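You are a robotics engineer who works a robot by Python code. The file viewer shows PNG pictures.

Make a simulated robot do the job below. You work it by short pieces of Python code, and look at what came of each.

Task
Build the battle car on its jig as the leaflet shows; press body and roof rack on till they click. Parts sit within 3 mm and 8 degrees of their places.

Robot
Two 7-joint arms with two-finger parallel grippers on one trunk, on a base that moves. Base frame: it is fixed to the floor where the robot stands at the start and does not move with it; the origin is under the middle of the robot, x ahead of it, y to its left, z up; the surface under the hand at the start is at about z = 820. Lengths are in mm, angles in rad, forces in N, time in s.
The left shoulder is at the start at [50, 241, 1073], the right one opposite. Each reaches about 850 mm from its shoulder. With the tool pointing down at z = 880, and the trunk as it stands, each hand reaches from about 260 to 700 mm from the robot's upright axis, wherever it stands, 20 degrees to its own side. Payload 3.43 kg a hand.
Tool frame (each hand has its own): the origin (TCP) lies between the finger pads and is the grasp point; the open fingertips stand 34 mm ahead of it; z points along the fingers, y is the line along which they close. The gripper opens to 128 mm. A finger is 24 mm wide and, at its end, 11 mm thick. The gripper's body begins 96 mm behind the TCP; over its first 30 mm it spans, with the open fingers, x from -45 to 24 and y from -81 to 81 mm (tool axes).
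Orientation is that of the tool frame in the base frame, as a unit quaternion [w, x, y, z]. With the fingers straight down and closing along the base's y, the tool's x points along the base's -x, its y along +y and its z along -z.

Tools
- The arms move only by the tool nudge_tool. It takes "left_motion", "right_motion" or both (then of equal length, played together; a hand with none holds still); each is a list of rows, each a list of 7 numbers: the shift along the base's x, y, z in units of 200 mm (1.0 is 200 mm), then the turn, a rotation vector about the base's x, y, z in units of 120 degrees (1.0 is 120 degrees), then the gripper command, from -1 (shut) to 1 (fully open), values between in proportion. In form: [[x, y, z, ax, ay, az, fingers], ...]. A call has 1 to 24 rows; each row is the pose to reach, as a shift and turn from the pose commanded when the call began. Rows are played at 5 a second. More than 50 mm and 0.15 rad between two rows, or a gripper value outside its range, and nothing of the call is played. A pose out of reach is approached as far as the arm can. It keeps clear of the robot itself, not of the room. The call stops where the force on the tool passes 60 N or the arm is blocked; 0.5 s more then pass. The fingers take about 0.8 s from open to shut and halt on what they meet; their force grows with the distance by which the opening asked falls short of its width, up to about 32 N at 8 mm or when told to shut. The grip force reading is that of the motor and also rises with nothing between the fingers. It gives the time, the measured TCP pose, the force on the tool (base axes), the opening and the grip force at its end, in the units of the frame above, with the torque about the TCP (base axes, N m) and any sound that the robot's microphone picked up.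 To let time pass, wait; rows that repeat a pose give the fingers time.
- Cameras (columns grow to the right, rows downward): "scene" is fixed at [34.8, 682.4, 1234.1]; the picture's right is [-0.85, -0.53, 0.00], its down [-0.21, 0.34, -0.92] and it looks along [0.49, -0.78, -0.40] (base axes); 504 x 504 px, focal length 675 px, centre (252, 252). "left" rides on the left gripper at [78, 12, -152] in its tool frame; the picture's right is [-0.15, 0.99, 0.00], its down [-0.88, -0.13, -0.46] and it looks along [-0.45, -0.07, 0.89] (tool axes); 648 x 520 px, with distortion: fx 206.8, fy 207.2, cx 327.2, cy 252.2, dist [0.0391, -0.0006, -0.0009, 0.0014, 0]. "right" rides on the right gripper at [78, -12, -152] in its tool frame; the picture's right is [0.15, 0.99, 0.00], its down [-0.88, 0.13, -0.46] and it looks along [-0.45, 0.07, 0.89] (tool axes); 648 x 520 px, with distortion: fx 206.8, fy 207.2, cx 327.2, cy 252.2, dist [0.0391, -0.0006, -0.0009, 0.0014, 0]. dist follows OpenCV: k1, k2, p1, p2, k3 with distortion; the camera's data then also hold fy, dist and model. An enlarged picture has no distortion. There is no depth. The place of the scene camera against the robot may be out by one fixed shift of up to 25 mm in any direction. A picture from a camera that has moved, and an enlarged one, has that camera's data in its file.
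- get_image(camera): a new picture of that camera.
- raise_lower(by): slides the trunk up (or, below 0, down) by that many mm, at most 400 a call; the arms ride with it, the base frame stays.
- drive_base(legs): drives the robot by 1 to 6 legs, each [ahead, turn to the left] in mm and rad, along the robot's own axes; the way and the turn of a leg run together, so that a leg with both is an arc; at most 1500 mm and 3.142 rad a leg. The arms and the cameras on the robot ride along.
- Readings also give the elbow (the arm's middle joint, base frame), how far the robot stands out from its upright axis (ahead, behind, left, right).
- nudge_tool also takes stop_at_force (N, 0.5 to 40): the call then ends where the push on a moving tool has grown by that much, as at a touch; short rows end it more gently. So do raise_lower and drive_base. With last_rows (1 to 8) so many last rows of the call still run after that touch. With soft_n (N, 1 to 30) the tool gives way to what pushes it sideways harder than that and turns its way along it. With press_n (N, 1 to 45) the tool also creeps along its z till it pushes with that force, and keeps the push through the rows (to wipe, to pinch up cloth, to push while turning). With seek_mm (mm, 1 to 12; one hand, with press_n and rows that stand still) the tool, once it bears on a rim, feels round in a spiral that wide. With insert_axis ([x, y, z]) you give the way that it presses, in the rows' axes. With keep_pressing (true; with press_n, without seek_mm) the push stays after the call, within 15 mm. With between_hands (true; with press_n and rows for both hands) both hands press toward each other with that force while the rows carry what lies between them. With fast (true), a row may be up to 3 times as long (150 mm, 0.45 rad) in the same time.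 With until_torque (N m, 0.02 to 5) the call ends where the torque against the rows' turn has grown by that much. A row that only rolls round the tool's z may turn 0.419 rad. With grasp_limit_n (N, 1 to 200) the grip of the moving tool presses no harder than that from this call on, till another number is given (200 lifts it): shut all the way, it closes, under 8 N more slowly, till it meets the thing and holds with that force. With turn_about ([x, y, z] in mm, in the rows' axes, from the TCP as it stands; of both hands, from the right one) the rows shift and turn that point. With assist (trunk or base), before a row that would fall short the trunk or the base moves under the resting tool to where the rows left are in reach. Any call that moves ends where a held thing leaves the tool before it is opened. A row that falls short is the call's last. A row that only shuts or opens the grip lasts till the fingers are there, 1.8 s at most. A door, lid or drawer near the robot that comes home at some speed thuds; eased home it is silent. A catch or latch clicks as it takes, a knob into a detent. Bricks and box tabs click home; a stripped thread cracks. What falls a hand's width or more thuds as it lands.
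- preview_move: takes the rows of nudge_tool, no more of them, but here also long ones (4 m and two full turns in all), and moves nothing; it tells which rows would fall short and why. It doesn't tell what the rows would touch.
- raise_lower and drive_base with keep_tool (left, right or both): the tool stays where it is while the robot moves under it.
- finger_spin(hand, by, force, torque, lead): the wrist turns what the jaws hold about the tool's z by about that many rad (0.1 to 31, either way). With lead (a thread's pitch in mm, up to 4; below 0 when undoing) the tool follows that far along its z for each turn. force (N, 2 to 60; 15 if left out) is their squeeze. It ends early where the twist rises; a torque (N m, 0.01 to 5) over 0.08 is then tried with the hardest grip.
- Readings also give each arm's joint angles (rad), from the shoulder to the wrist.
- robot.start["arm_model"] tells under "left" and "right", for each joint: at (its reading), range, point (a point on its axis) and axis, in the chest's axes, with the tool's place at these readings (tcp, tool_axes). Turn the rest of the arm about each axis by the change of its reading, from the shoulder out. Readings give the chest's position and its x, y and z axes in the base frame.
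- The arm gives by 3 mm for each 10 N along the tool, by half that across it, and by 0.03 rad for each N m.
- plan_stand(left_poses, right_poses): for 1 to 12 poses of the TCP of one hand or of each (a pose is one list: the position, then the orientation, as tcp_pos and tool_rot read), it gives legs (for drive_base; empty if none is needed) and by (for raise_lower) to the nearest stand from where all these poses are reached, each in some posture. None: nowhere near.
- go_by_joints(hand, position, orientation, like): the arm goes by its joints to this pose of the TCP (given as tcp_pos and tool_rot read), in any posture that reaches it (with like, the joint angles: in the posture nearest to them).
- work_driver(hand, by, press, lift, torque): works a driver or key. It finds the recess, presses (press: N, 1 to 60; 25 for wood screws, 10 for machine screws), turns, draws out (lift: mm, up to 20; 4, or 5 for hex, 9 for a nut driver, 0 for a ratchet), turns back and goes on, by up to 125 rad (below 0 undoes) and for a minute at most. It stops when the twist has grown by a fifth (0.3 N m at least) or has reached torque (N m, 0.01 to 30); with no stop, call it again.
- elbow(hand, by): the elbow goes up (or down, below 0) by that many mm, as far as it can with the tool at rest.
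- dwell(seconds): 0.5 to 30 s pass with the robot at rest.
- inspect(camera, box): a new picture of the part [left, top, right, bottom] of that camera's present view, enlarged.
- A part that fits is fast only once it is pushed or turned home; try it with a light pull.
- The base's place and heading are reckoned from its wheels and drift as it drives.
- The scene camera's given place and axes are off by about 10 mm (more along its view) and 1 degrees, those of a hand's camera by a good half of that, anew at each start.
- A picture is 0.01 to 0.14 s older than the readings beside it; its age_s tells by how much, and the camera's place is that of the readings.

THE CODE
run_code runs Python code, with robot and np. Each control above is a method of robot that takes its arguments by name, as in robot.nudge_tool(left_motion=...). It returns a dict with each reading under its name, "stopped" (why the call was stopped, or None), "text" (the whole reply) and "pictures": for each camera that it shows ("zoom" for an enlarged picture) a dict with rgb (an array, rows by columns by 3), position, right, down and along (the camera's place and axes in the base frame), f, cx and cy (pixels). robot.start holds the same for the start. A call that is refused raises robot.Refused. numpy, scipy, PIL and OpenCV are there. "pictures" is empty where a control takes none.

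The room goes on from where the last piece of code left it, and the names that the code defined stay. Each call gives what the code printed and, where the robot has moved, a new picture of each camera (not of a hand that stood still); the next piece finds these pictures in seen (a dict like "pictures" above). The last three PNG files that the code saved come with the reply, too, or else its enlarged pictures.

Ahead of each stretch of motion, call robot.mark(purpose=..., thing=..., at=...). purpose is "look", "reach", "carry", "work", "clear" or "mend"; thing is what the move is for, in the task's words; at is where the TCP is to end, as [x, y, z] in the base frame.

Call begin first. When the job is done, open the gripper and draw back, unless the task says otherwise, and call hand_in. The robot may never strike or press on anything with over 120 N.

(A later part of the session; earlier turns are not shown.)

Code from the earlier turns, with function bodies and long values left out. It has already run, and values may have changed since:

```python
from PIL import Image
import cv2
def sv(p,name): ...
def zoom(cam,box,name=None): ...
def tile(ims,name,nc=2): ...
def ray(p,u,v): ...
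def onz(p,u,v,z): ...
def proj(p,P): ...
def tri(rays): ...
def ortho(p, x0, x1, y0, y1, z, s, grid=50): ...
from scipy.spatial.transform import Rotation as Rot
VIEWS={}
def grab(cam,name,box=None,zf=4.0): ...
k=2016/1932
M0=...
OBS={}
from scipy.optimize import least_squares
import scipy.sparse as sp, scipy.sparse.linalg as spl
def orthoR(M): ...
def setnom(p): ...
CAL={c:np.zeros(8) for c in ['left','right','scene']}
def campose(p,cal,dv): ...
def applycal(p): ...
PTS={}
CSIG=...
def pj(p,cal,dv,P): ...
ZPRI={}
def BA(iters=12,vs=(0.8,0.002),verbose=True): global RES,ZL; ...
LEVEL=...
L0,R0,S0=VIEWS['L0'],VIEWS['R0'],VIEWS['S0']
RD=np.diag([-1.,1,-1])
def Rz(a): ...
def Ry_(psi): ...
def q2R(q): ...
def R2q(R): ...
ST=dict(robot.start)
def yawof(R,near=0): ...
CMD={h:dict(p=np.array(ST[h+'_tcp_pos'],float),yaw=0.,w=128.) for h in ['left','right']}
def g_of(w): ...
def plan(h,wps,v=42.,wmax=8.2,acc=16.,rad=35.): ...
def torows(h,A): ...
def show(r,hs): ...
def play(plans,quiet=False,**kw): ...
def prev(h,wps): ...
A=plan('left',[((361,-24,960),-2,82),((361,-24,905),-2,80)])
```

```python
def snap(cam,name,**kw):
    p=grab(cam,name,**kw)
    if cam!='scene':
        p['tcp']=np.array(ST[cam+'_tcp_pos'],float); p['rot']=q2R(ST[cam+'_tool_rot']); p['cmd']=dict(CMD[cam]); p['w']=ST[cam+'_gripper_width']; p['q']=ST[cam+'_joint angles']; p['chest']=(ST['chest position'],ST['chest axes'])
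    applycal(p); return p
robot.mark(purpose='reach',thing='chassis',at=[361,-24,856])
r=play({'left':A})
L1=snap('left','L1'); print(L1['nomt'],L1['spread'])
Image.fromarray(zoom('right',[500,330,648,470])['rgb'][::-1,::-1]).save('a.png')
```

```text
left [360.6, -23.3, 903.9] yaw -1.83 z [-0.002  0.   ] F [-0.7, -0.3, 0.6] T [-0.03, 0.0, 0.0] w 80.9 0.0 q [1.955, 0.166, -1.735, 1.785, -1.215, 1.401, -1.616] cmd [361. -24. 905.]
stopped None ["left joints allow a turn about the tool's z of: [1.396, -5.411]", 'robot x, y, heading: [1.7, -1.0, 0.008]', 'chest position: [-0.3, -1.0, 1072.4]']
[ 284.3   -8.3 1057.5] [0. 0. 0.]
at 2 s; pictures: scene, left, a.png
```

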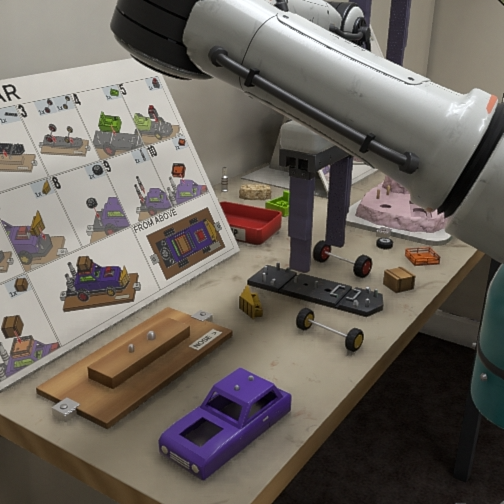

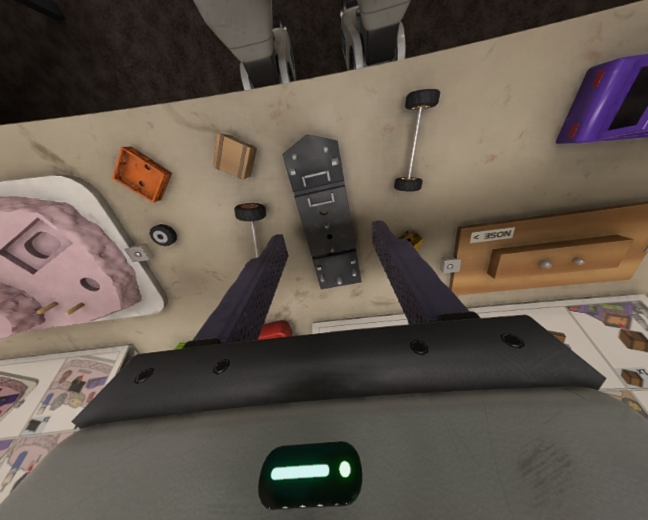

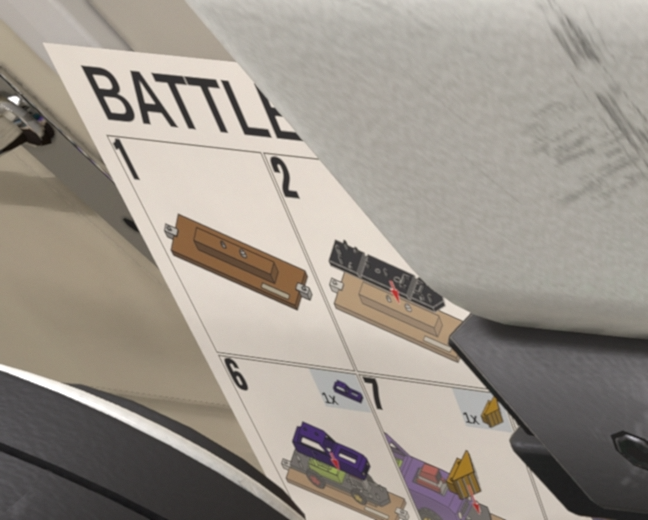

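```python
def gray(p):
    if 'g' not in p:
        p['g']=cv2.GaussianBlur(np.log(cv2.cvtColor(p['rgb'],cv2.COLOR_RGB2GRAY).astype(np.float32)+20),(0,0),0.7)
    return p['g']
def rect(p,P,E,half,res):
    n=int(round(half/res)); a=np.arange(-n,n+1)*res
    G=P+a[None,:,None]*E[0]+a[:,None,None]*E[1]
    uv=proj(p,G).astype(np.float32)
    im=cv2.remap(gray(p),uv[...,0],uv[...,1],cv2.INTER_LINEAR,borderMode=cv2.BORDER_REPLICATE)
    return im
def hp(im,res): return cv2.GaussianBlur(im,(0,0),0.45/res)-cv2.GaussianBlur(im,(0,0),2.5/res)
LM={}
def onplane(p,u,v,P,n):
    o,d=ray(p,u,v); return o+d*((P-o)@n)/(d@n)
def match(n,p,srch,res=0.3):
    l=LM[n]; E=l['E']; nn=np.cross(E[0],E[1]); h=l['h']
    u=proj(p,PTS[n])[0]; H,W=p['rgb'].shape[:2]
    if not(30<u[0]<W-30 and 40<u[1]<H-30): return None
    ref=VIEWS[l['ref']]; P=onplane(ref,*OBS[n][l['ref']][:2],PTS[n],nn)
    d=p['position']-P
    if abs(d@nn)/np.linalg.norm(d)<0.25: return None
    m=int(round(4/res))
    T=hp(rect(ref,P,E,h+4,res),res)[m:-m,m:-m]; I=hp(rect(p,P,E,h+4+srch,res),res)[m:-m,m:-m]
    C=cv2.matchTemplate(I,T,cv2.TM_CCOEFF_NORMED); j,i=np.unravel_index(C.argmax(),C.shape)
    if C[j,i]<0.72 or i in(0,C.shape[1]-1) or j in(0,C.shape[0]-1): return None
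    g=np.array([C[j,i+1]-C[j,i-1],C[j+1,i]-C[j-1,i]])/2; hxy=(C[j+1,i+1]+C[j-1,i-1]-C[j+1,i-1]-C[j-1,i+1])/4
    Hs=np.array([[C[j,i+1]+C[j,i-1]-2*C[j,i],hxy],[hxy,C[j+1,i]+C[j-1,i]-2*C[j,i]]])
    s=-np.linalg.lstsq(Hs,g,rcond=None)[0]
    if np.abs(s).max()>1: return None
    c=(C.shape[0]-1)/2; Q=P+(i+s[0]-c)*res*E[0]+(j+s[1]-c)*res*E[1]
    return (*proj(p,Q)[0],0.5 if C[j,i]>0.88 else 0.9)
def fitpose(p,ob,pri=(5,0.015)):
    ns=list(ob); P=np.array([PTS[n] for n in ns]); o=np.array([ob[n] for n in ns]); s=np.repeat(pri,3)*p.get('loose',1)
    f=lambda dv:np.r_[((pj(p,CAL[p['cam']],dv,P)-o[:,:2])/o[:,2:]).ravel(),dv/s]
    x=p['dv']
    for fs in (20,5,2): x=least_squares(f,x,loss='cauchy',f_scale=fs,x_scale=np.repeat([1,.003],3)).x
    p['dv']=x; applycal(p)
    return dict(zip(ns,np.linalg.norm(proj(p,P)-o[:,:2],axis=1)))
def register(p,srch=7,tol=4,add=True):
    for sr in (srch,2):
        ob={n:m for n in LM if LM[n]['ref']!=p['name'] for m in [match(n,p,sr)] if m}
        if p['cam']=='scene': e={n:np.linalg.norm(proj(p,PTS[n])[0]-ob[n][:2]) for n in ob}
        else: e=fitpose(p,ob)
    good=[n for n in ob if e[n]<tol]
    if add:
        for n in LM:
            if LM[n]['ref']!=p['name']: OBS[n].pop(p['name'],None)
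        for n in good: OBS[n][p['name']]=ob[n]
    from collections import Counter
    print(p['name'],'matched',len(ob),'good',dict(Counter(n.split('#')[0] for n in good)),'med %.2f'%np.median([e[n] for n in good]),p['dv'][:3].round(2),(p['dv'][3:]*1e3).round(1))
def seed(p,tag,P0,E,ext,h,nmax,ok=lambda P:True,q=0.01,lim=None,md=None):
    res=0.4; a=np.arange(ext[0],ext[1],res); b=np.arange(ext[2],ext[3],res)
    G=P0+a[None,:,None]*E[0]+b[:,None,None]*E[1]; uv=proj(p,G).astype(np.float32)
    im=hp(cv2.remap(gray(p),uv[...,0],uv[...,1],cv2.INTER_LINEAR),res)
    col=cv2.remap(p['rgb'],uv[...,0],uv[...,1],cv2.INTER_LINEAR).astype(int)
    m=np.ones(im.shape,np.uint8) if lim is None else lim(col,uv).astype(np.uint8)
    kk=int(2*(h+2)/res); m=cv2.erode(m,np.ones((kk,kk),np.uint8),borderValue=0)
    md=md or h*1.5
    c=cv2.goodFeaturesToTrack(im,nmax,q,md/res,mask=m,blockSize=int(h/res))
    cnt=0
    for x,y in ([] if c is None else c[:,0]):
        P=G[int(y),int(x)]
        if not ok(P) or any(np.linalg.norm(PTS[n]-P)<md*0.7 for n in LM): continue
        n='%s#%d'%(tag,len(LM)); LM[n]=dict(E=E,h=h,ref=p['name']); PTS[n]=P.copy(); OBS[n]={p['name']:(*proj(p,P)[0],0.5)}; cnt+=1
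        if tag in('tab','jb'): LEVEL.setdefault(tag,[]).append(n)
    print(tag,cnt)
EX=np.eye(3)[:2]
def tabcol(c,uv): return (c[...,0]>85)&(c[...,0]-c[...,2]>12)&(c[...,0]-c[...,2]<66)&(c[...,0]-c[...,1]<45)&(c[...,1]-c[...,2]>9)
def tabok(P): return not(250<P[0]<455 and -545<P[1]<-245) and not(380<P[0]<505 and 100<P[1]<350) and not(P[0]>495 and (P[1]>-85 or P[1]<-350))
seed(L0,'tab',np.array([0,0,820.]),EX,(235,690,-340,340),9,120,tabok,0.02,tabcol)
seed(R0,'tab',np.array([0,0,820.]),EX,(220,690,-720,-80),9,90,tabok,0.02,tabcol)
seed(L0,'jb',np.array([0,0,828.2]),EX,(392,422,128,192),5,8,md=7)
Pl=np.array([PTS[n] for n in ['lf_10','lf_8','lf_fa','lf_11','lf_br']]); c0=Pl.mean(0); nl=np.linalg.svd(Pl-c0)[2][2]; nl*=np.sign(nl[2]); e0=np.cross([0,0,1],nl); e0/=np.linalg.norm(e0); EL=np.array([e0,np.cross(nl,e0)]); print(nl,EL,c0)
def polymask(p,poly):
    m=np.zeros(p['rgb'].shape[:2],np.uint8); cv2.fillPoly(m,[np.array(poly,np.int32)],1)
    return lambda c,uv: cv2.remap(m,uv[...,0],uv[...,1],cv2.INTER_NEAREST)>0
seed(L0,'lf',c0,EL,(-260,220,-120,260),6,110,lim=polymask(L0,[(925,848),(1735,762),(1850,985),(1700,895),(1570,822),(1520,830),(1520,940),(1735,1235),(830,1330),(1005,1005),(970,905),(905,945)]),md=18)
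seed(S0,'lf',c0,EL,(-260,220,-120,260),6,60,lim=polymask(S0,np.array([(5,310),(430,245),(465,480),(570,485),(560,245),(600,245),(910,955),(5,1480)])*k),md=22)
for p in (L1,R0,S0,L0): register(p)
BA()
```

```text
tab 30
tab 11
jb 4
[-0.87096406  0.02983238  0.49044024] [[-0.03423206 -0.99941391  0.        ]
 [ 0.4901528  -0.01678878  0.87147483]] [561.33603136  94.02330351 907.79572952]
lf 81
lf 14
L1 matched 38 good {'tab': 25, 'jb': 4, 'lf': 6} med 0.67 [-2.   -0.4  -0.86] [-0.8 -4.2 -1.7]
R0 matched 60 good {'tab': 26, 'jb': 4, 'lf': 30} med 0.50 [-3.08  0.84 -0.06] [-2.7 -7.4  1.1]
S0 matched 96 good {'tab': 21, 'jb': 4, 'lf': 57} med 1.81 [-0. -0. -0.] [ 0.  0. -0.]
L0 matched 4 good {'tab': 4} med 0.33 [ 0.23 -0.01  0.33] [ 1.   0.1 -1.6]
left [-0.76 -1.04  5.96] [ 2.5 -3.1 -4.3  1.5 -0. ] sd [2.9 2.9 2.9] [1.8 2.6 4.2 2.1 0.8]
right [ 1.22  1.81 -6.34] [-5.8  1.6 -6.8  0.5 -0.4] sd [2.9 2.9 2.9] [2.4 3.  4.4 2.8 1.2]
scene [3.92 8.53 9.95] [ -9.6  12.1 -11.6  -0.3   0.3] sd [4.6 3.1 4.7] [0.6 4.2 1.9 2.5 0.8]
L0 140 med px 0.09 [ 0.4  0.1 -0.4] [0.6 0.2 0.8]
L1 35 med px 0.08 [-0.3 -0.1  0.2] [-0.8 -0.  -0.7]
R0 93 med px 0.16 [-0.1  0.   0.3] [-0.  -0.2  0.3]
S0 121 med px 0.08 [-0. -0. -0.] [-0.  0. -0.]
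{'jb': 829.08, 'bl': 842.11, 'ch': 828.78, 'rack': 832.54, 'st': 864.85, 'tab': 820.97}
at 2 s; pictures: none, as the robot has not moved
```

```python
def frame(x,y,z,yaw):
    T=np.eye(4);T[:3,:3]=Rz(yaw);T[:3,3]=[x,y,z];return T
def tf(T,P): return np.asarray(P,float)@T[:3,:3].T+T[:3,3]
def oview(p,T,ext,z=0,s=8,grid=5,lab=10,draw=None,plane='xy'):
    # picture right = first axis, up = second axis of frame T
    a=ext[0]+np.arange(int((ext[1]-ext[0])*s))/s; b=ext[3]-np.arange(int((ext[3]-ext[2])*s))/s
    A_,B_,Z_=np.broadcast_arrays(a[None,:],b[:,None],z)
    G=tf(T,np.stack({'xy':(A_,B_,Z_),'xz':(A_,Z_,B_),'yz':(Z_,A_,B_)}[plane],-1)); uv=proj(p,G).astype(np.float32)
    im=cv2.remap(p['rgb'],uv[...,0],uv[...,1],cv2.INTER_CUBIC); im=(255*(im/255.)**0.75).astype(np.uint8); H,W=im.shape[:2]
    if grid:
        for x in np.arange(np.ceil(ext[0]/grid)*grid,ext[1],grid):
            c=int(round((x-ext[0])*s))
            if x%lab==0: cv2.putText(im,'%d'%x,(c-6,10),0,0.33,(0,255,255),1)
            for y in np.arange(np.ceil(ext[2]/grid)*grid,ext[3],grid):
                r=int(round((ext[3]-y)*s)); cv2.circle(im,(c,r),1 if (x%lab==0 and y%lab==0) else 0,(0,255,255),-1)
        for y in np.arange(np.ceil(ext[2]/lab)*lab,ext[3],lab): cv2.putText(im,'%d'%y,(1,int((ext[3]-y)*s)+4),0,0.33,(0,255,255),1)
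    return im
hB,hS=PTS['ch_hB'],PTS['ch_hS']; print(hB,hS,PTS['pinB'],PTS['pinS'])
d=PTS['ch_nose']-(PTS['ch_tl']+PTS['ch_tr'])/2; ych=np.degrees(np.arctan2(d[1],d[0]));print(ych)
Tch=frame(*((hB+hS)/2)[:2],ZL['ch'],ych)
tile([oview(p,Tch,(-95,95,-33,33),s=7) for p in (L1,L0,S0)],'a.png',1)
```

```text
[346.36221299 -25.02808052 828.78033295] [377.32161385 -23.84227597 828.7894139 ] [444.21029299 203.45129079 849.91088385] [445.20742534 234.35068556 849.99800903]
-177.6002420338982
at 2 s; pictures: a.png
```

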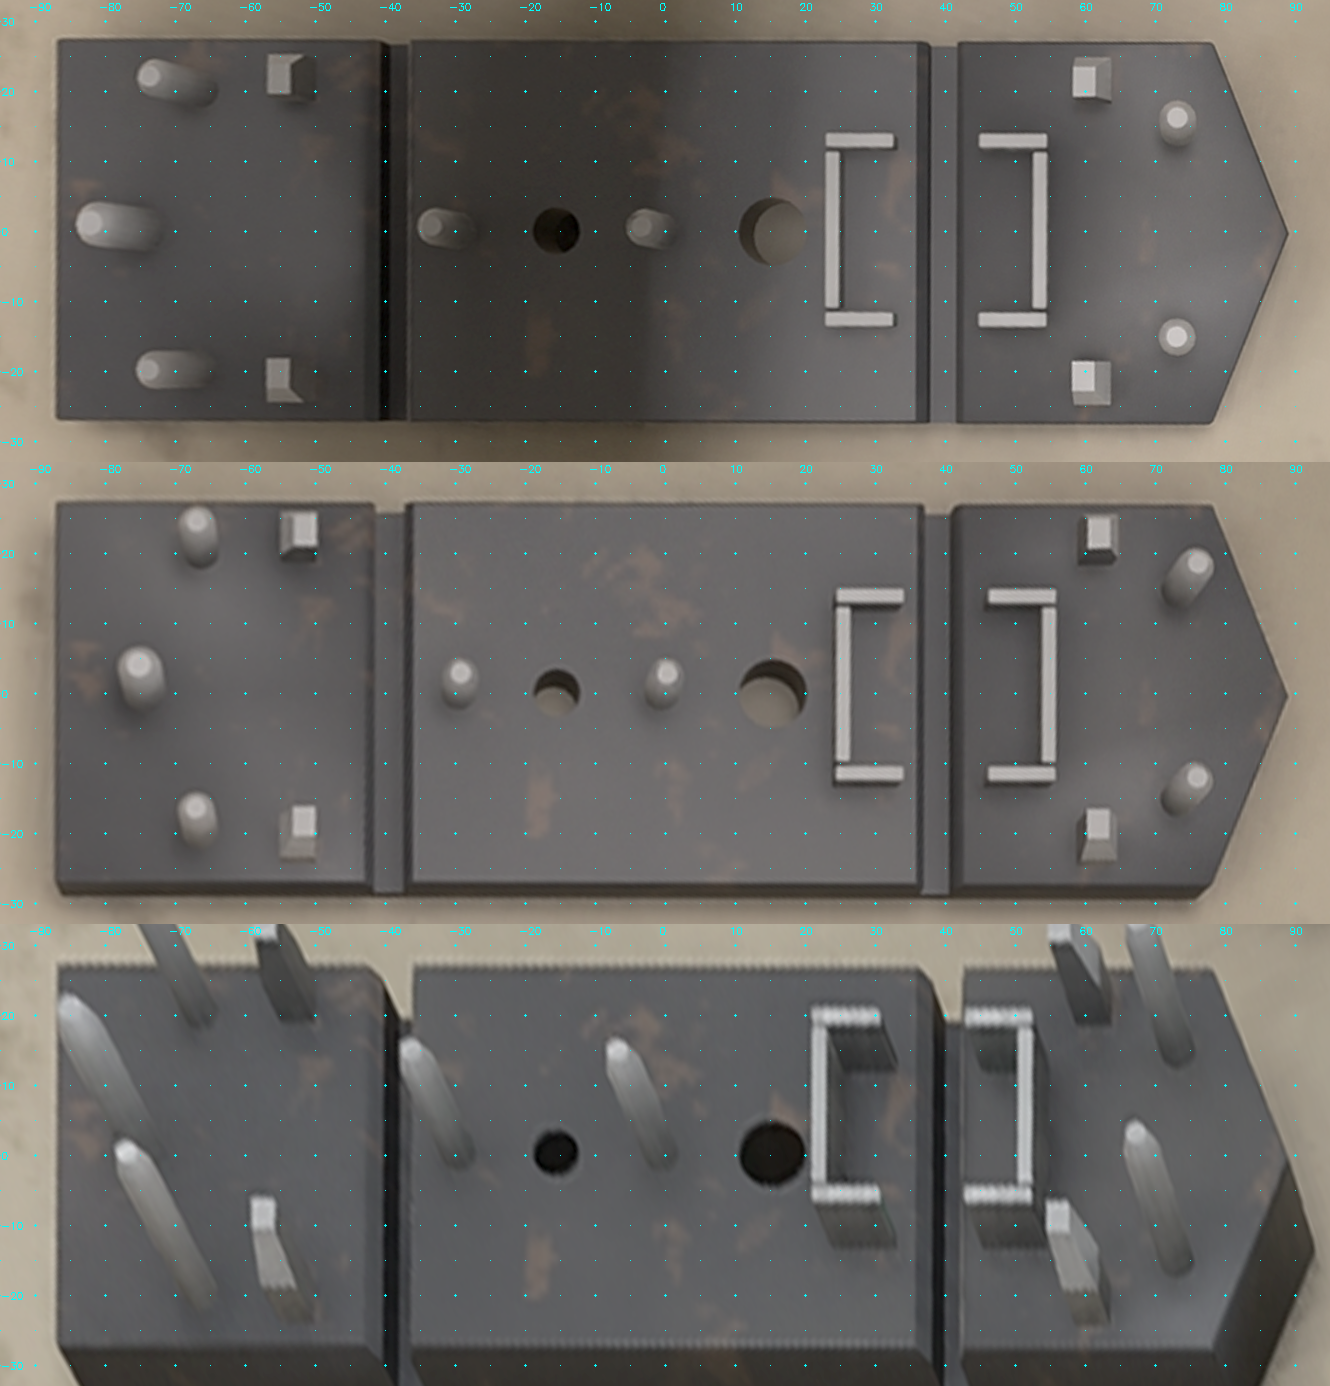

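```python
def oray(p,T,x,y,z=0):
    P=tf(T,[x,y,z]); d=P-p['position']; return p['position'],d/np.linalg.norm(d)
inv=np.linalg.inv
pk={'tubR':[(431,226),(460,673),(411,1050)],'tubF':[(641,227),(667,674),(617,1051)],
'stL':[(149,76),(196,522),None],'stR':[(147,370),(196,809),(127,1152)],'sp':[(90,224),(138,664),(70,1006)],
'ramL':[(1177,118),(1198,563),(1137,925)],'ramR':[(1176,337),(1197,777),(1136,1133)],
'br_rl':[(826,134),(837,590),(812,1009)],'br_rr':[(826,326),(836,780),(812,1201)],'br_fl':[(1047,134),(1056,590),(1032,1010)],'br_fr':[(1047,326),(1055,780),(1032,1201)],
'clFL':[(1084,81),(1099,532),(1059,932)],'clFR':[(1083,376),(1098,824),(1058,1217)],'clRL':[(279,75),(305,529),(267,928)],'clRR':[(278,374),(304,821),(263,1213)]}
CM={}
for n,l in pk.items():
    P,e=tri([oray(p,Tch,-95+uv[0]/7,33-(uv[1]-462*i)/7) for i,(p,uv) in enumerate(zip((L1,L0,S0),l)) if uv])
    CM[n]=tf(inv(Tch),P); print(n,CM[n].round(2),np.round(e,2))
S1=snap('scene','S1',box=[260,160,386,286])
def crop(p,P,half,s=1,marks=None):
    u=proj(p,P)[0] if len(P)==3 else np.array(P); hx,hy=(half,half) if np.isscalar(half) else half
    x0,y0=int(u[0]-hx),int(u[1]-hy)
    im=cv2.warpAffine(p['rgb'],np.array([[s,0,-x0*s],[0,s,-y0*s]],float),(int(2*hx*s),int(2*hy*s)),flags=cv2.INTER_CUBIC); im=(255*(im/255.)**0.75).astype(np.uint8)
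    if marks is not None:
        for m in proj(p,marks): cv2.drawMarker(im,(int(round((m[0]-x0)*s)),int(round((m[1]-y0)*s))),(0,255,0),cv2.MARKER_CROSS,7,1)
    cv2.putText(im,'%s x0=%d y0=%d s=%g'%(p['name'],x0,y0,s),(3,12),0,0.45,(255,255,0),1)
    return im
def tips(T,w): return tf(T,[[sx*12,sy*w/2,34] for sx in(-1,1) for sy in(-1,1)])
def Tread(p): T=np.eye(4);T[:3,:3]=p['rot'];T[:3,3]=p['tcp'];return T
mk=tips(Tread(L1),80.5)
tile([crop(L1,mk.mean(0),(280,140),2,mk),crop(S1,mk.mean(0),(187,110),3,mk)],'a.png',1)
```

```text
tubR [-29.48   0.06   8.07] [0.03 0.04 0.05]
tubF [-0.56 -0.11  8.11] [0.   0.04 0.04]
stL [-66.33  20.11  10.99] [0.05 0.05]
stR [-66.32 -19.83  11.21] [0.15 0.09 0.11]
sp [-74.18   0.15  11.29] [0.12 0.18 0.18]
ramL [73.23 14.68  9.72] [0.04 0.21 0.2 ]
ramR [ 73.15 -15.21  10.1 ] [0.08 0.07 0.04]
br_rl [23.92 13.23  4.08] [0.06 0.04 0.05]
br_rr [ 23.84 -13.65   3.93] [0.09 0.03 0.06]
br_fl [54.93 13.26  3.99] [0.03 0.03 0.01]
br_fr [ 54.87 -13.63   3.91] [0.07 0.07 0.02]
clFL [60.26 20.36  6.23] [0.05 0.25 0.25]
clFR [ 60.2  -20.65   6.6 ] [0.02 0.02 0.01]
clRL [-51.42  21.08   6.08] [0.17 0.15 0.08]
clRR [-51.37 -20.31   6.72] [0.05 0.05 0.01]
at 2 s; pictures: a.png
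```

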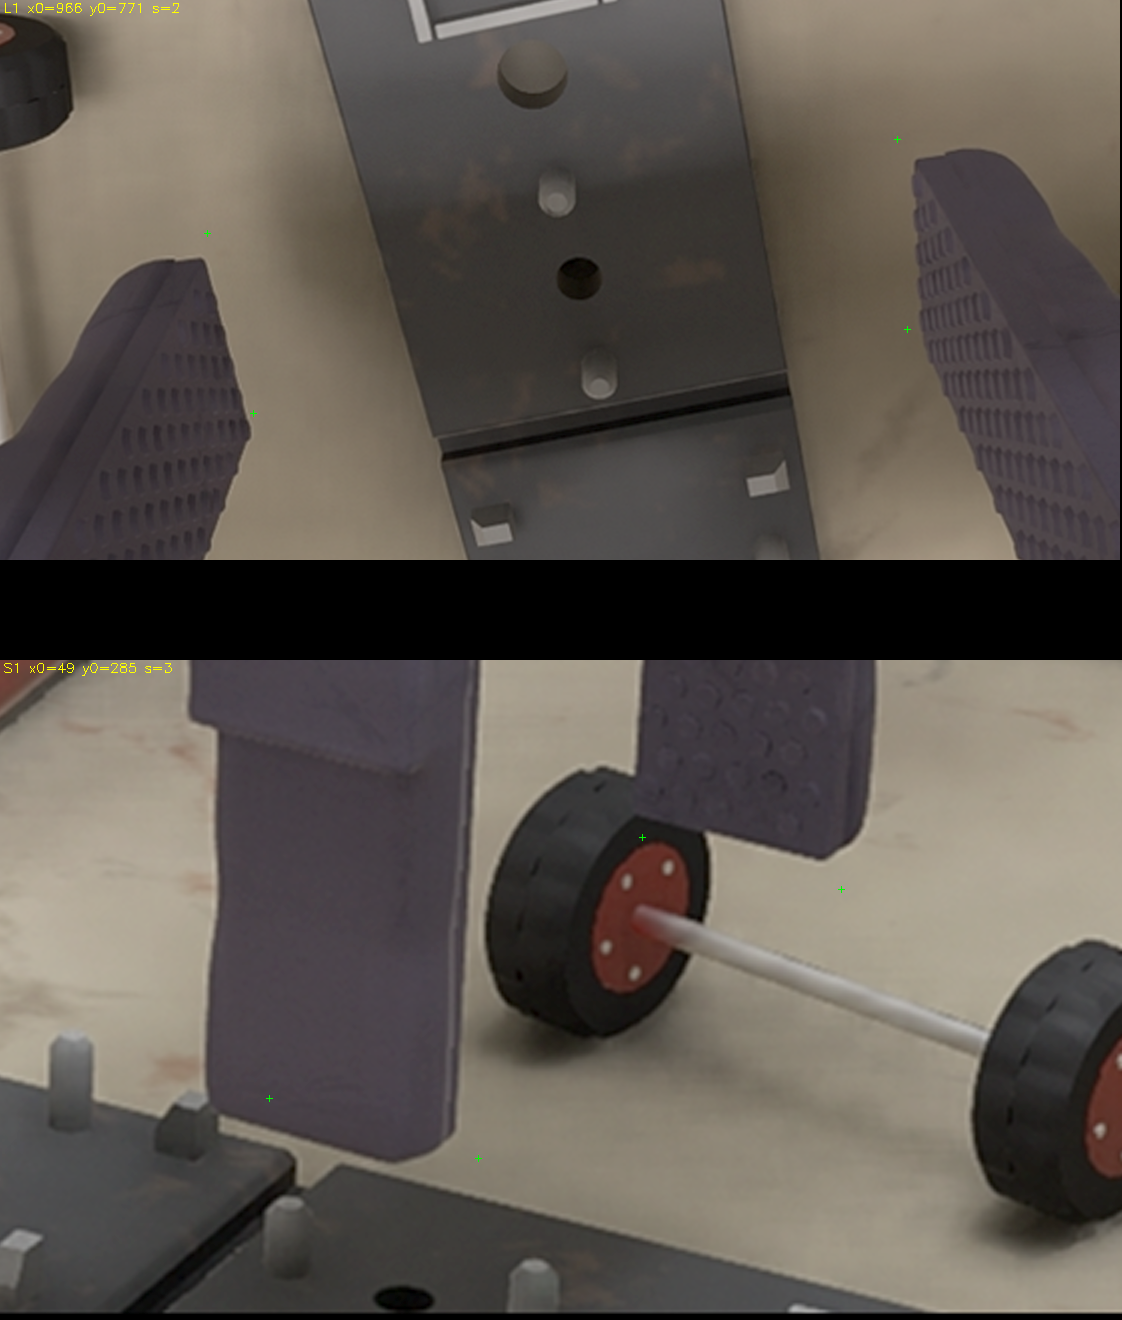

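```python
def cr(p,x0,y0,s,u,v): return ray(p,x0+u/s,y0+v/s)
a=tri([cr(L1,966,771,2,205,258),cr(S1,49,285,3,823,200)]);b=tri([cr(L1,966,771,2,251,437),cr(S1,49,285,3,635,152)]);c=tri([cr(L1,966,771,2,914,160),cr(S1,49,285,3,456,475)])
print(a,b,c)
def Tcam(p): T=np.eye(4);T[:3,:3]=np.stack([p['right'],p['down'],p['along']],1);T[:3,3]=p['position'];return T
def Tnom(p): T=np.eye(4);T[:3,:3]=p['nomR'];T[:3,3]=p['nomt'];return T
for p in (L0,L1,R0): print(p['name'],(inv(Tread(p))@Tnom(p)).round(4)[:3])
AM=robot.start['arm_model']
def fk(h,q,chest=None):
    m=AM[h]; T=np.eye(4)
    for a,pt,q0,qi in zip(m['axis'],m['point'],m['at'],q):
        a=np.array(a)/np.linalg.norm(a); R=Rot.from_rotvec(a*(qi-q0)).as_matrix(); S_=np.eye(4);S_[:3,:3]=R;S_[:3,3]=pt-R@pt; T=T@S_
    E=np.eye(4);E[:3,:3]=np.array(m['tool_axes']).T;E[:3,3]=m['tcp'];T=T@E
    if chest is not None:
        C=np.eye(4);C[:3,:3]=orthoR(np.array(chest[1]).T);C[:3,3]=chest[0];T=C@T
    return T
print(fk('left',L1['q'],L1['chest']).round(3),L1['chest'])
```

```text
(array([349.49070085, -63.32360133, 872.66611579]), [0.17851063880289006, 0.17851063880288728]) (array([372.7914473 , -64.24453568, 872.54207492]), [0.3350677876343567, 0.3350677876342055]) (array([351.73098171,  18.64886017, 872.48849363]), [0.017428901430705364, 0.017428901430868813])
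Traceback (most recent call last):
  File "code14", line 7, in <module>
    for p in (L0,L1,R0): print(p['name'],(inv(Tread(p))@Tnom(p)).round(4)[:3])
                                              ~~~~~^^^
  File "code13", line 24, in Tread
    def Tread(p): T=np.eye(4);T[:3,:3]=p['rot'];T[:3,3]=p['tcp'];return T
                                       ~^^^^^^^
KeyError: 'rot'
at 2 s; pictures: none, as the robot has not moved
```

```python
for p,h in ((L0,'left'),(R0,'right')):
    s_=robot.start; p['tcp']=np.array(s_[h+'_tcp_pos']);p['rot']=q2R(s_[h+'_tool_rot']);p['q']=s_[h+'_joint angles'];p['chest']=(s_['chest position'],s_['chest axes']);p['w']=128;p['cmd']=dict(p=p['tcp'],yaw=0,w=128)
for p in (L0,L1,R0): print(p['name'],(inv(Tread(p))@Tnom(p)).round(4)[:3])
AM=robot.start['arm_model']
def fk(h,q,chest=None):
    m=AM[h]; T=np.eye(4)
    for a,pt,q0,qi in zip(m['axis'],m['point'],m['at'],q):
        a=np.array(a)/np.linalg.norm(a); R=Rot.from_rotvec(a*(qi-q0)).as_matrix(); S_=np.eye(4);S_[:3,:3]=R;S_[:3,3]=pt-R@pt; T=T@S_
    E=np.eye(4);E[:3,:3]=np.array(m['tool_axes']).T;E[:3,3]=m['tcp'];T=T@E
    if chest is not None:
        C=np.eye(4);C[:3,:3]=orthoR(np.array(chest[1]).T);C[:3,3]=chest[0];T=C@T
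    return T
print(fk('left',L1['q'],L1['chest']).round(3),L1['chest'])
a0=tri([ray(L0,965,913),ray(S0,849*k,389*k)]);b0=tri([ray(L0,997,1003),ray(S0,783*k,380*k)]);c0_=tri([ray(L0,1529,836),ray(S0,566*k,472*k)]);print(a0,b0,c0_)
Rct=Tcam(L1)[:3,:3].T@Rot.from_rotvec(L1['dv'][3:]).as_matrix()@L1['rot']
for p,l in ((L0,(a0,b0,c0_)),(L1,(a,b,c))):
    print([ (tf(inv(Tcam(p)),x[0])@Rct).round(2) for x in l])
```

```text
L0 [[  -0.1454   -0.8811   -0.45     77.1976]
 [   0.9894   -0.1292   -0.0667   12.6   ]
 [   0.0006   -0.4549    0.8905 -151.2547]]
L1 [[  -0.1451   -0.8806   -0.4511   77.0478]
 [   0.9894   -0.1298   -0.0649   12.5464]
 [  -0.0014   -0.4557    0.8901 -153.4467]]
R0 [[   0.1457   -0.8813   -0.4496   74.9   ]
 [   0.9893    0.1296    0.0666  -12.3   ]
 [  -0.0004   -0.4545    0.8908 -152.4   ]]
[[ -1.      0.032  -0.001 359.808]
 [  0.032   1.     -0.002 -25.287]
 [  0.001  -0.002  -1.    905.911]
 [  0.      0.      0.      1.   ]] ([-0.3, -1.0, 1072.4], [[1.0, 0.0, 0.0], [0.0, 1.0, 0.0], [0.0, 0.0, 1.0]])
(array([ 463.44309409,   40.82524631, 1064.0211062 ]), [0.2716277834265683, 0.27162778342653665]) (array([ 487.62813734,   41.25572516, 1063.91869153]), [0.2957052568110397, 0.2957052568109082]) (array([ 462.47797822,  171.64024611, 1064.97524674]), [0.05507790256248547, 0.055077902562200465])
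[array([-66.24, -76.84, 180.4 ]), array([-90.42, -76.42, 180.52]), array([-65.33,  53.98, 179.28])]
[array([-65.97, -51.61, 179.17]), array([-89.29, -51.77, 179.25]), array([-65.53,  30.39, 179.28])]
at 2 s; pictures: none, as the robot has not moved
```

```python
import inspect as _i
MOUNT={'left':(orthoR(np.array([[-.1453,-.8809,-.4505],[.9894,-.1295,-.0660],[-.0002,-.4552,.8903]])),np.array([77.6,12.3,-152.3])),
       'right':(orthoR(np.array([[.1453,-.8809,-.4505],[.9894,.1295,.0660],[.0002,-.4552,.8903]])),np.array([77.6,-12.3,-152.3]))}
FING={'left':np.array([77.8,11.0,-145.8]),'right':None}   # camera place in the tool frame, from the fingers
def renom(p):
    # nominal camera pose: mean of the camera's given pose and the TCP reading, moved to the place found from the fingers
    h=p['cam']
    if h=='scene': return
    if 'rawt' not in p: p['rawt']=p['nomt'].copy(); p['rawR']=p['nomR'].copy()
    Rm,tm=MOUNT[h]; Rt=orthoR(0.6*p['rawR']@Rm.T+0.4*p['rot']); tcp=(p['rawt']-Rt@tm+p['tcp'])/2
    B=p.get('B',np.eye(4)); p['read']=(Rt.copy(),tcp.copy()); Rt=B[:3,:3]@Rt; tcp=tf(B,tcp)
    p['nomR']=Rt@Rm; p['nomt']=tcp+Rt@(tm if FING[h] is None else FING[h])
def vt(p):
    h=p['cam']; Rm,tm=MOUNT[h]; C=Tcam(p); T=np.eye(4)
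    T[:3,:3]=C[:3,:3]@(Rm@Rot.from_rotvec(CAL[h][3:6]).as_matrix()).T
    T[:3,3]=C[:3,3]-T[:3,:3]@(FING[h] if FING[h] is not None else tm+Rm@CAL[h][:3]); return T
def pv(p):
    T=vt(p); print(p['name'],'vis tcp',T[:3,3].round(2),'yaw %.2f'%yawof(T[:3,:3],p['cmd']['yaw']),'tilt',T[:2,2].round(4),'vis-cmd',(T[:3,3]-p['cmd']['p']).round(2),'%.2f'%(yawof(T[:3,:3],p['cmd']['yaw'])-p['cmd']['yaw']))
for p in (L0,L1,R0): renom(p)
CAL['left'][:3]=0; CSIG['left'][:3]=[.7,.7,.7]
BA(); pv(L0);pv(L1);pv(R0)
_snap=snap
BNOW=np.eye(4)
def snap(cam,name,reg=True,**kw):
    p=_snap(cam,name,**kw)
    if cam!='scene':
        p['B']=BNOW.copy(); renom(p); applycal(p)
        if reg: register(p); pv(p)
    return p
def tocmd(p,pos,yaw):
    """command that brings the visual TCP to pos,yaw, given view p taken at the present command"""
    T=vt(p); c=p['cmd']
    return np.array(pos)-T[:3,3]+c['p'], yaw-yawof(T[:3,:3],c['yaw'])+c['yaw']
def hold(h,n=1,w=None):
    c=CMD[h]; return np.array([[*c['p'],c['yaw'],c['w'] if w is None else w]]*n)
def addgrip(A,w,n=1):
    a=A[-1].copy(); a[4]=w; return np.vstack([A]+[a]*n)
cen=(PTS['ch_hB']+PTS['ch_hS'])/2; d=PTS['ch_nose']-(PTS['ch_tl']+PTS['ch_tr'])/2; ych=np.degrees(np.arctan2(d[1],d[0]))-0.15
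tp,ty=tocmd(L1,[cen[0],cen[1],ZL['tab']+36],ych+180); print(cen,ych,tp,ty)
assert abs(tp[2]-856)<2.5 and abs(ty-2)<2
A=plan('left',[(tp,ty,68)],acc=10); A=addgrip(addgrip(A,68),0); print(A.round(1))
r=play({'left':A},grasp_limit_n=22)
L2=snap('left','L2')
```

```text
left [0.01 0.   0.18] [ 2.3 -3.1 -4.   1.8 -0.1] sd [0.7 0.7 0.7] [1.8 2.5 4.2 2.1 0.8]
right [ 0.18  0.71 -6.23] [-5.4  1.8 -6.6  0.6 -0.5] sd [1.6 1.6 1.7] [2.4 3.  4.3 2.8 1.1]
scene [ 5.39 10.32  7.56] [ -9.7  12.3 -11.4  -0.1   0.3] sd [3.4 1.4 3.7] [0.6 4.1 1.9 2.5 0.8]
L0 140 med px 0.09 [ 0.5  0.3 -0.7] [0.3 0.4 0.7]
L1 35 med px 0.08 [-0.4 -0.2  0.5] [-0.4 -0.3 -0.6]
R0 93 med px 0.16 [-0.1 -0.   0.2] [-0.  -0.2  0.3]
S0 121 med px 0.09 [-0. -0. -0.] [ 0.  0. -0.]
{'jb': 827.15, 'bl': 840.22, 'ch': 826.85, 'rack': 830.61, 'st': 863.02, 'tab': 819.01}
L0 vis tcp [ 473.21  106.66 1098.02] yaw 0.04 tilt [ 0.0013 -0.0002] vis-cmd [ 0.71  0.46 -1.38] 0.04
L1 vis tcp [360.64 -23.48 904.81] yaw -1.86 tilt [-0.0013  0.0002] vis-cmd [-0.36  0.52 -0.19] 0.14
R0 vis tcp [ 382.05 -218.96 1086.28] yaw 0.03 tilt [-0.0004  0.0003] vis-cmd [1.25 0.04 0.28] 0.03
[359.93432768 -25.05272609 826.85051255] -177.76789735175942 [360.29850762 -25.56943221 855.20197187] 2.092490699388046
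[[360.9 -24.1 900.3  -1.6  78.9]
 [360.8 -24.5 888.6  -0.7  76.1]
 [360.5 -25.1 871.6   0.7  71.9]
 [360.4 -25.4 859.9   1.7  69.1]
 [360.3 -25.6 855.2   2.1  68. ]
 [360.3 -25.6 855.2   2.1  68. ]
 [360.3 -25.6 855.2   2.1   0. ]]
left [362.4, -24.7, 854.6] yaw 2.06 z [ 0.    -0.006] F [0.1, 0.4, -0.8] T [0.0, 0.02, 0.01] w 54.7 20.3 q [1.876, 0.148, -1.813, 1.806, -1.314, 1.312, -1.517] cmd [360.3 -25.6 855.2]
stopped None ["left joints allow a turn about the tool's z of: [1.396, -5.061]", 'robot x, y, heading: [1.7, -1.0, 0.008]', 'chest position: [-0.3, -1.0, 1072.4]']
L2 matched 20 good {'tab': 15, 'jb': 4, 'lf': 1} med 0.15 [-0.56  0.32 -0.96] [ 1.3 -0.1  0.4]
L2 vis tcp [361.61 -24.97 854.05] yaw 2.03 tilt [ 0.0012 -0.0043] vis-cmd [ 1.31  0.6  -1.15] -0.06
at 5 s; pictures: scene, left, 144_zoom.png, 145_zoom.png, 146_zoom.png
```

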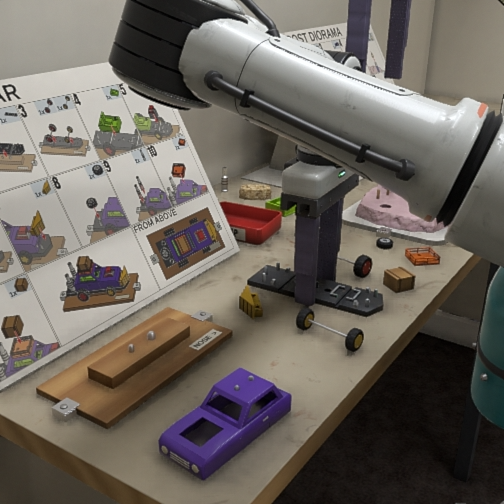

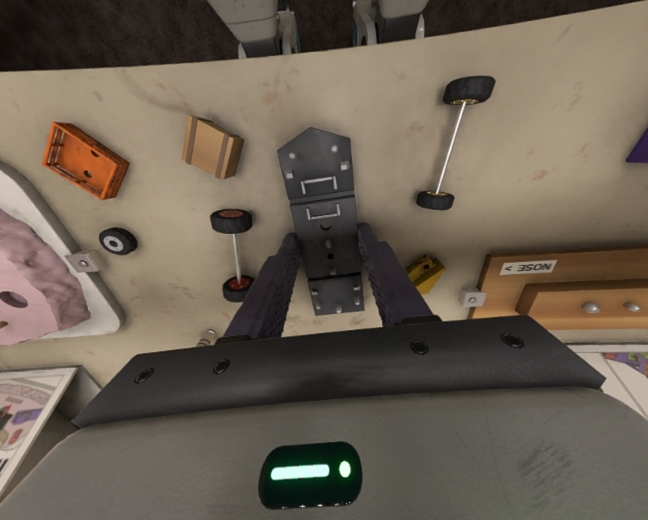

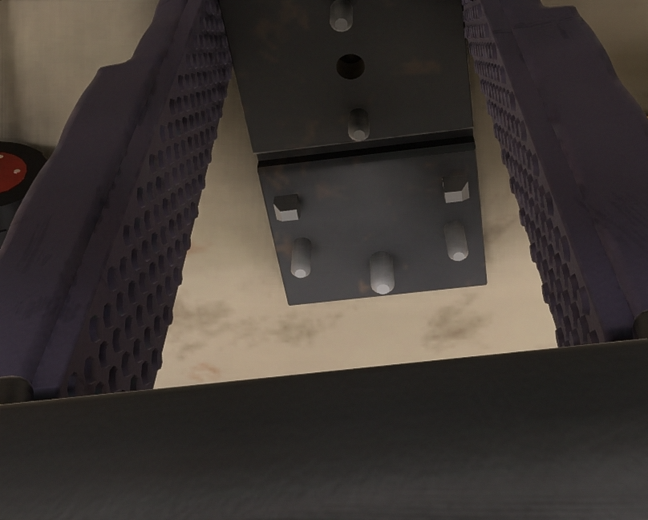

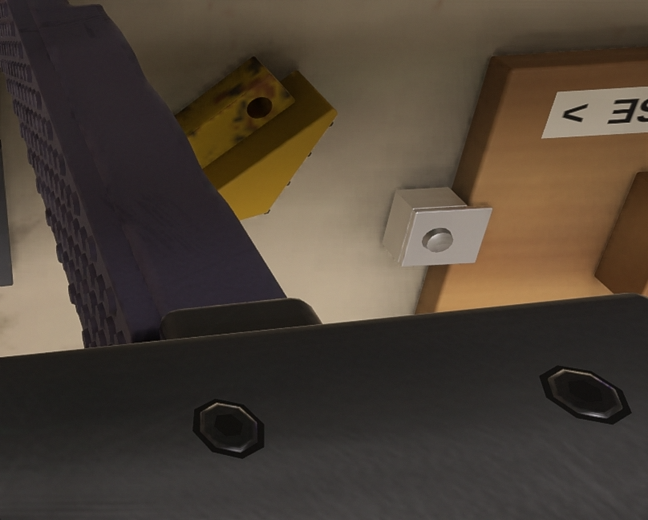

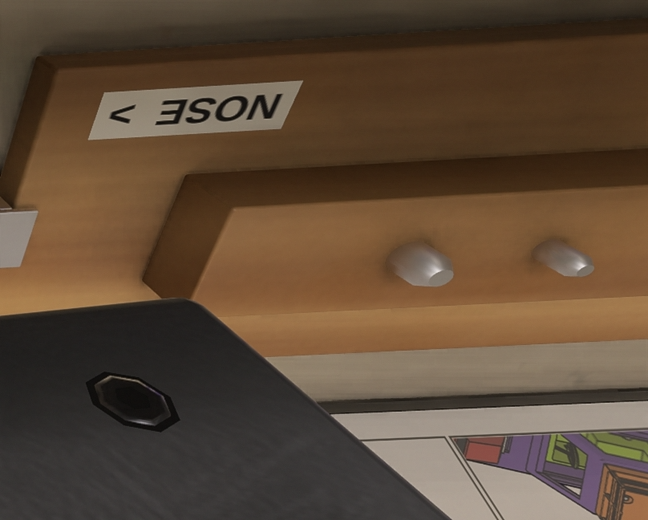

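```python
def mkobj(p,T,feats): return dict(ref=p['name'],Tco=inv(Tcam(p))@T,feats=[(np.array(f[:3],float),f[3],np.array(f[4]) if len(f)>4 else EX) for f in feats])
def ncc(pr,Pr,Er,p,P,E,h,srch,res=0.15):
    m=int(round(3/res)); f=lambda im:(cv2.GaussianBlur(im,(0,0),0.25/res)-cv2.GaussianBlur(im,(0,0),1.5/res))[m:-m,m:-m]
    C=cv2.matchTemplate(f(rect(p,P,E,h+3+srch,res)),f(rect(pr,Pr,Er,h+3,res)),cv2.TM_CCOEFF_NORMED); j,i=np.unravel_index(C.argmax(),C.shape)
    if i in(0,C.shape[1]-1) or j in(0,C.shape[0]-1): return None,0
    sx=(C[j,i-1]-C[j,i+1])/2/(C[j,i+1]+C[j,i-1]-2*C[j,i]-1e-9); sy=(C[j-1,i]-C[j+1,i])/2/(C[j+1,i]+C[j-1,i]-2*C[j,i]-1e-9); c=(C.shape[0]-1)/2
    return proj(p,P+(i+sx-c)*res*E[0]+(j+sy-c)*res*E[1])[0],C[j,i]
def track(ob,p,T0,srch=3,pri=(3,3,1.5,.03,.03,.06),thr=0.6):
    pr=VIEWS[ob['ref']]; Tr=Tcam(pr)@ob['Tco']; T=T0.copy()
    def mk(x): D=np.eye(4);D[:3,:3]=Rot.from_rotvec(x[3:]).as_matrix();D[:3,3]=x[:3];return T0@D
    x=np.zeros(6)
    for sr in (srch,1.2):
        Ps=[];U=[]
        for P,h,E in ob['feats']:
            u,c=ncc(pr,tf(Tr,P),E@Tr[:3,:3].T,p,tf(T,P),E@T[:3,:3].T,h,sr)
            if c>thr: Ps.append(P);U.append(u)
        Ps=np.array(Ps);U=np.array(U)
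        f=lambda x:np.r_[((proj(p,tf(mk(x),Ps))-U)/0.5).ravel(),x/np.array(pri)]
        for fs in (10,2): x=least_squares(f,x,loss='cauchy',f_scale=fs,x_scale=np.repeat([1,.01],3)).x
        T=mk(x)
    e=np.linalg.norm(proj(p,tf(T,Ps))-U,axis=1)
    print('track',len(U),'/',len(ob['feats']),'err',np.sort(e).round(1),'d',x[:3].round(2),np.degrees(x[3:]).round(2))
    return T
def pT(T,n=''): print(n,T[:3,3].round(2),'yaw %.2f'%np.degrees(np.arctan2(T[1,0],T[0,0])),'tilt',T[:2,2].round(4))
def chframe():
    cen=(PTS['ch_hB']+PTS['ch_hS'])/2; d=PTS['ch_nose']-(PTS['ch_tl']+PTS['ch_tr'])/2
    return frame(*cen[:2],ZL['ch'],np.degrees(np.arctan2(d[1],d[0]))-0.15)
BA(verbose=['L2'])
CH=mkobj(L1,chframe(),[(15.5,0,0,6),(-15.5,0,0,5),(89,0,0,4),(78.3,27,0,4),(78.3,-27,0,4),(-87,27,0,4),(-87,-27,0,4),(25,12,4,3),(25,-12,4,3),(54,12,4,3),(54,-12,4,3),(73.2,15,10,2),(73.2,-15,10,2),(-74.2,0,11,2.4),(-66.3,20,11,2),(-66.3,-20,11,2),(60.2,20.5,6.4,2.6),(60.2,-20.5,6.4,2.6),(-51.4,20.7,6.4,2.6),(-51.4,-20.7,6.4,2.6)])
T=track(CH,L2,chframe()); pT(T); INH=inv(vt(L2))@T; pT(INH,'in hand')
def jigframe():
    cen=(PTS['pinB']+PTS['pinS'])/2; d=PTS['jb_nn']+PTS['jb_fn']-PTS['jb_nt']-PTS['jb_ft']
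    return frame(*cen[:2],ZL['bl'],np.degrees(np.arctan2(d[1],d[0])))
TJ=jigframe(); pT(TJ,'jig'); print([tf(inv(TJ),PTS[n]).round(2) for n in ['pinB','pinS','jb_nn','jb_nt','jb_ft','jb_fn','bl_nn','bl_nt','bl_ft']])
tile([oview(p,TJ,(-25,25,-8,8),z=8,s=12) for p in (L0,L1,L2,S0)],'a.png',2)
```

```text
left [ 0.02 -0.    0.18] [ 2.3 -2.3 -4.8  1.8 -0. ] sd [0.7 0.7 0.7] [1.5 2.3 3.9 2.1 0.8]
right [ 0.45  1.14 -6.12] [-5.4  2.1 -7.4  0.6 -0.4] sd [1.4 1.5 1.7] [2.4 2.9 4.1 2.7 1.1]
scene [6.1  9.68 8.78] [ -9.6  11.5 -11.8  -0.1   0.3] sd [3.3 1.2 3.3] [0.6 3.9 1.8 2.5 0.8]
L2 20 med px 0.08 [-0.3  0.3 -0.5] [ 0.9 -0.1  0.3]
{'jb': 827.97, 'bl': 841.01, 'ch': 827.66, 'rack': 831.42, 'st': 863.77, 'tab': 819.84}
track 20 / 20 err [0.  0.1 0.1 0.1 0.1 0.1 0.1 0.1 0.2 0.2 0.2 0.2 0.2 0.3 0.3 0.3 0.4 0.4 1.1 1.1] d [-0.   -0.05 -0.05] [ 0.02 -0.01  0.  ]
 [360.11 -24.99 827.62] yaw -177.71 tilt [0.0001 0.0003]
in hand [ 1.81  0.3  26.92] yaw -0.26 tilt [-0.0011 -0.0044]
jig [442.92 218.66 841.01] yaw -91.71 tilt [ 0. -0.]
[array([15.48, -0.03,  7.81]), array([-15.48,   0.03,   7.9 ]), array([ 97.28, -47.84, -13.1 ]), array([-100.71,  -47.81,  -13.11]), array([-101.23,   47.05,  -13.11]), array([ 96.96,  47.08, -13.08]), array([ 59.88, -17.01,   0.01]), array([-60.7, -16.7,   0. ]), array([-61.4 ,  16.3 ,  -0.01])]
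at 5 s; pictures: a.png
```

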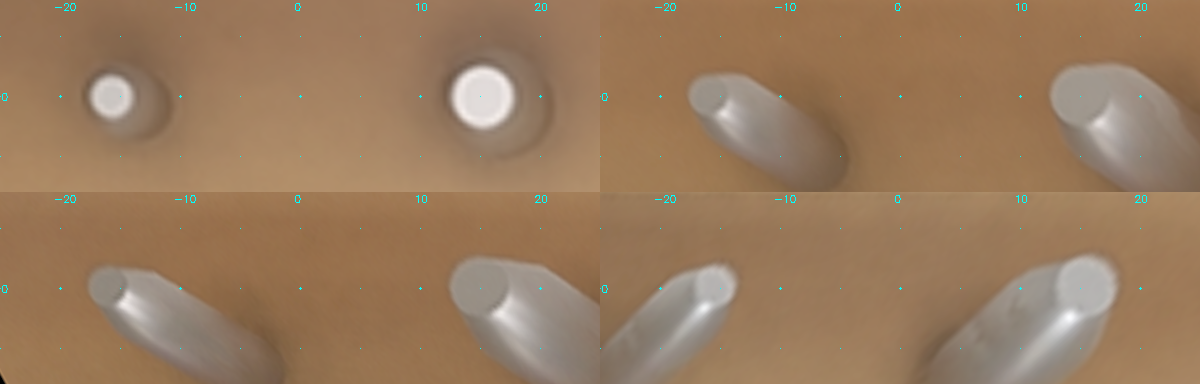

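```python
def tgt(p,Tobj,INH,near):
    T=Tobj@inv(INH)
    # the tool keeps its present tilt: put the object's origin right
    y=yawof(T[:3,:3],near); Tv=vt(p); R=Rz(y-yawof(Tv[:3,:3],near))@Tv[:3,:3] if abs(y-p['cmd']['yaw'])<20 else Ry_(y)
    return Tobj[:3,3]-R@INH[:3,3],y
def blank(): Image.fromarray(np.zeros((8,8,3),np.uint8)).save('z.png')
P,y=tgt(L2,TJ@frame(-0.2,0,8,0),INH,88); print(P,y)
robot.mark(purpose='carry',thing='chassis',at=P.round(1).tolist())
A=plan('left',[((361,-24,908),3,0),((P[0],P[1],918),y,0),(P+[0,0,13],y,0)],rad=[25,25]); print(A.round(1))
r=play({'left':A})
L3=snap('left','L3'); BA()
T=track(CH,L3,vt(L3)@INH); INH=inv(vt(L3))@T; pT(INH,'in hand'); TJ=jigframe(); pT(inv(TJ)@T,'in jig'); blank()
```

```text
[443.28642263 220.65481473 875.93396233] 88.02631200937455
[[360.4 -25.3 863.6   2.2   0. ]
 [360.7 -24.5 886.3   2.7   0. ]
 [366.4  -7.9 907.9   8.6   0. ]
 [373.9  14.5 909.6  16.4   0. ]
 [381.5  36.9 910.5  24.2   0. ]
 [389.   59.3 911.4  31.9   0. ]
 [396.5  81.7 912.3  39.7   0. ]
 [404.1 104.1 913.2  47.5   0. ]
 [411.6 126.4 914.1  55.3   0. ]
 [419.1 148.8 915.1  63.1   0. ]
 [426.7 171.2 916.   70.8   0. ]
 [434.2 193.6 916.9  78.6   0. ]
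 [441.  214.  914.5  85.7   0. ]
 [443.3 220.7 897.   88.    0. ]
 [443.3 220.7 888.9  88.    0. ]]
left [442.2, 219.7, 889.0] yaw 88.06 z [0.004 0.004] F [-0.2, -0.3, -0.8] T [0.02, -0.03, 0.01] w 54.5 20.9 q [2.08, 0.792, -2.056, 1.862, -1.265, 1.375, -0.651] cmd [443.3 220.7 888.9]
stopped None ["left joints allow a turn about the tool's z of: [2.269, -3.84]", 'robot x, y, heading: [1.7, -1.0, 0.008]', 'chest position: [1.1, 0.6, 1073.7]']
L3 matched 32 good {'tab': 7, 'jb': 4, 'lf': 20} med 0.53 [0.18 0.81 0.17] [-2.   0.6 -0.6]
L3 vis tcp [443.05 221.18 888.86] yaw 88.05 tilt [0.003  0.0027] vis-cmd [-0.24  0.52 -0.07] 0.02
left [-0.18  0.16  0.26] [ 3.  -2.2 -4.3  1.5 -0.3] sd [0.5 0.6 0.7] [1.2 2.  3.4 1.3 0.4]
right [ 0.27  1.26 -5.85] [-5.   2.3 -7.2  0.3 -0.9] sd [1.4 1.5 1.6] [2.2 2.7 3.7 2.4 0.8]
scene [6.24 9.44 9.25] [ -9.7  11.6 -11.7  -0.2   0.2] sd [2.5 1.  2.8] [0.5 3.4 1.6 2.2 0.8]
L0 140 med px 0.11 [ 0.5 -0.1 -0.7] [-0.3  0.2  0.7]
L1 35 med px 0.09 [-0.1 -0.3  0.8] [-1.1 -0.4 -0.6]
L2 20 med px 0.10 [-0.3  0.2 -0.5] [ 0.6 -0.3  0.4]
L3 31 med px 0.15 [0.1 0.3 0.2] [-0.8  0.8 -0.5]
R0 93 med px 0.21 [-0.1  0.   0.2] [-0.  -0.2  0.3]
S0 121 med px 0.09 [-0. -0. -0.] [ 0.  0. -0.]
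{'jb': 828.09, 'bl': 841.11, 'ch': 827.78, 'rack': 831.54, 'st': 863.89, 'tab': 819.96}
track 18 / 20 err [0.  0.1 0.1 0.2 0.2 0.3 0.3 0.3 0.3 0.4 0.5 0.6 0.6 0.7 0.8 1.  1.  1.1] d [ 0.12 -0.08 -0.09] [ 0.06  0.04 -0.02]
in hand [ 1.93  0.37 27.01] yaw -0.24 tilt [-0.0004 -0.0034]
in jig [-0.84 -0.15 20.83] yaw 0.02 tilt [0.0036 0.0007]
at 8 s; pictures: scene, left, z.png
```

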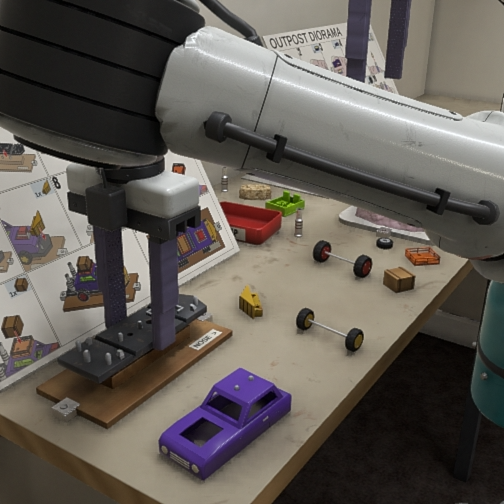

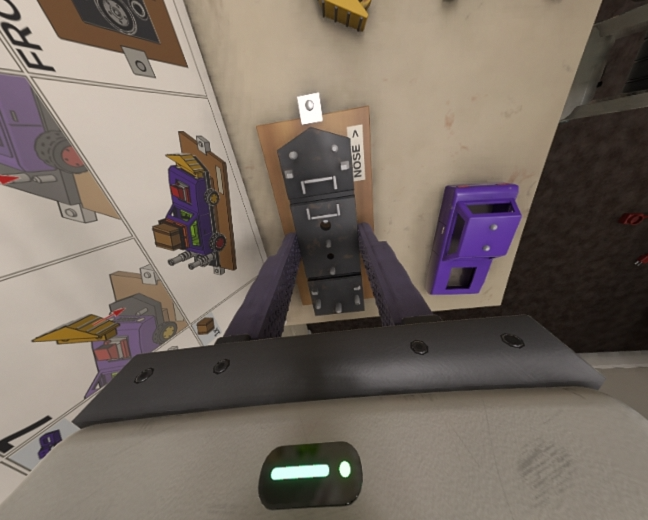

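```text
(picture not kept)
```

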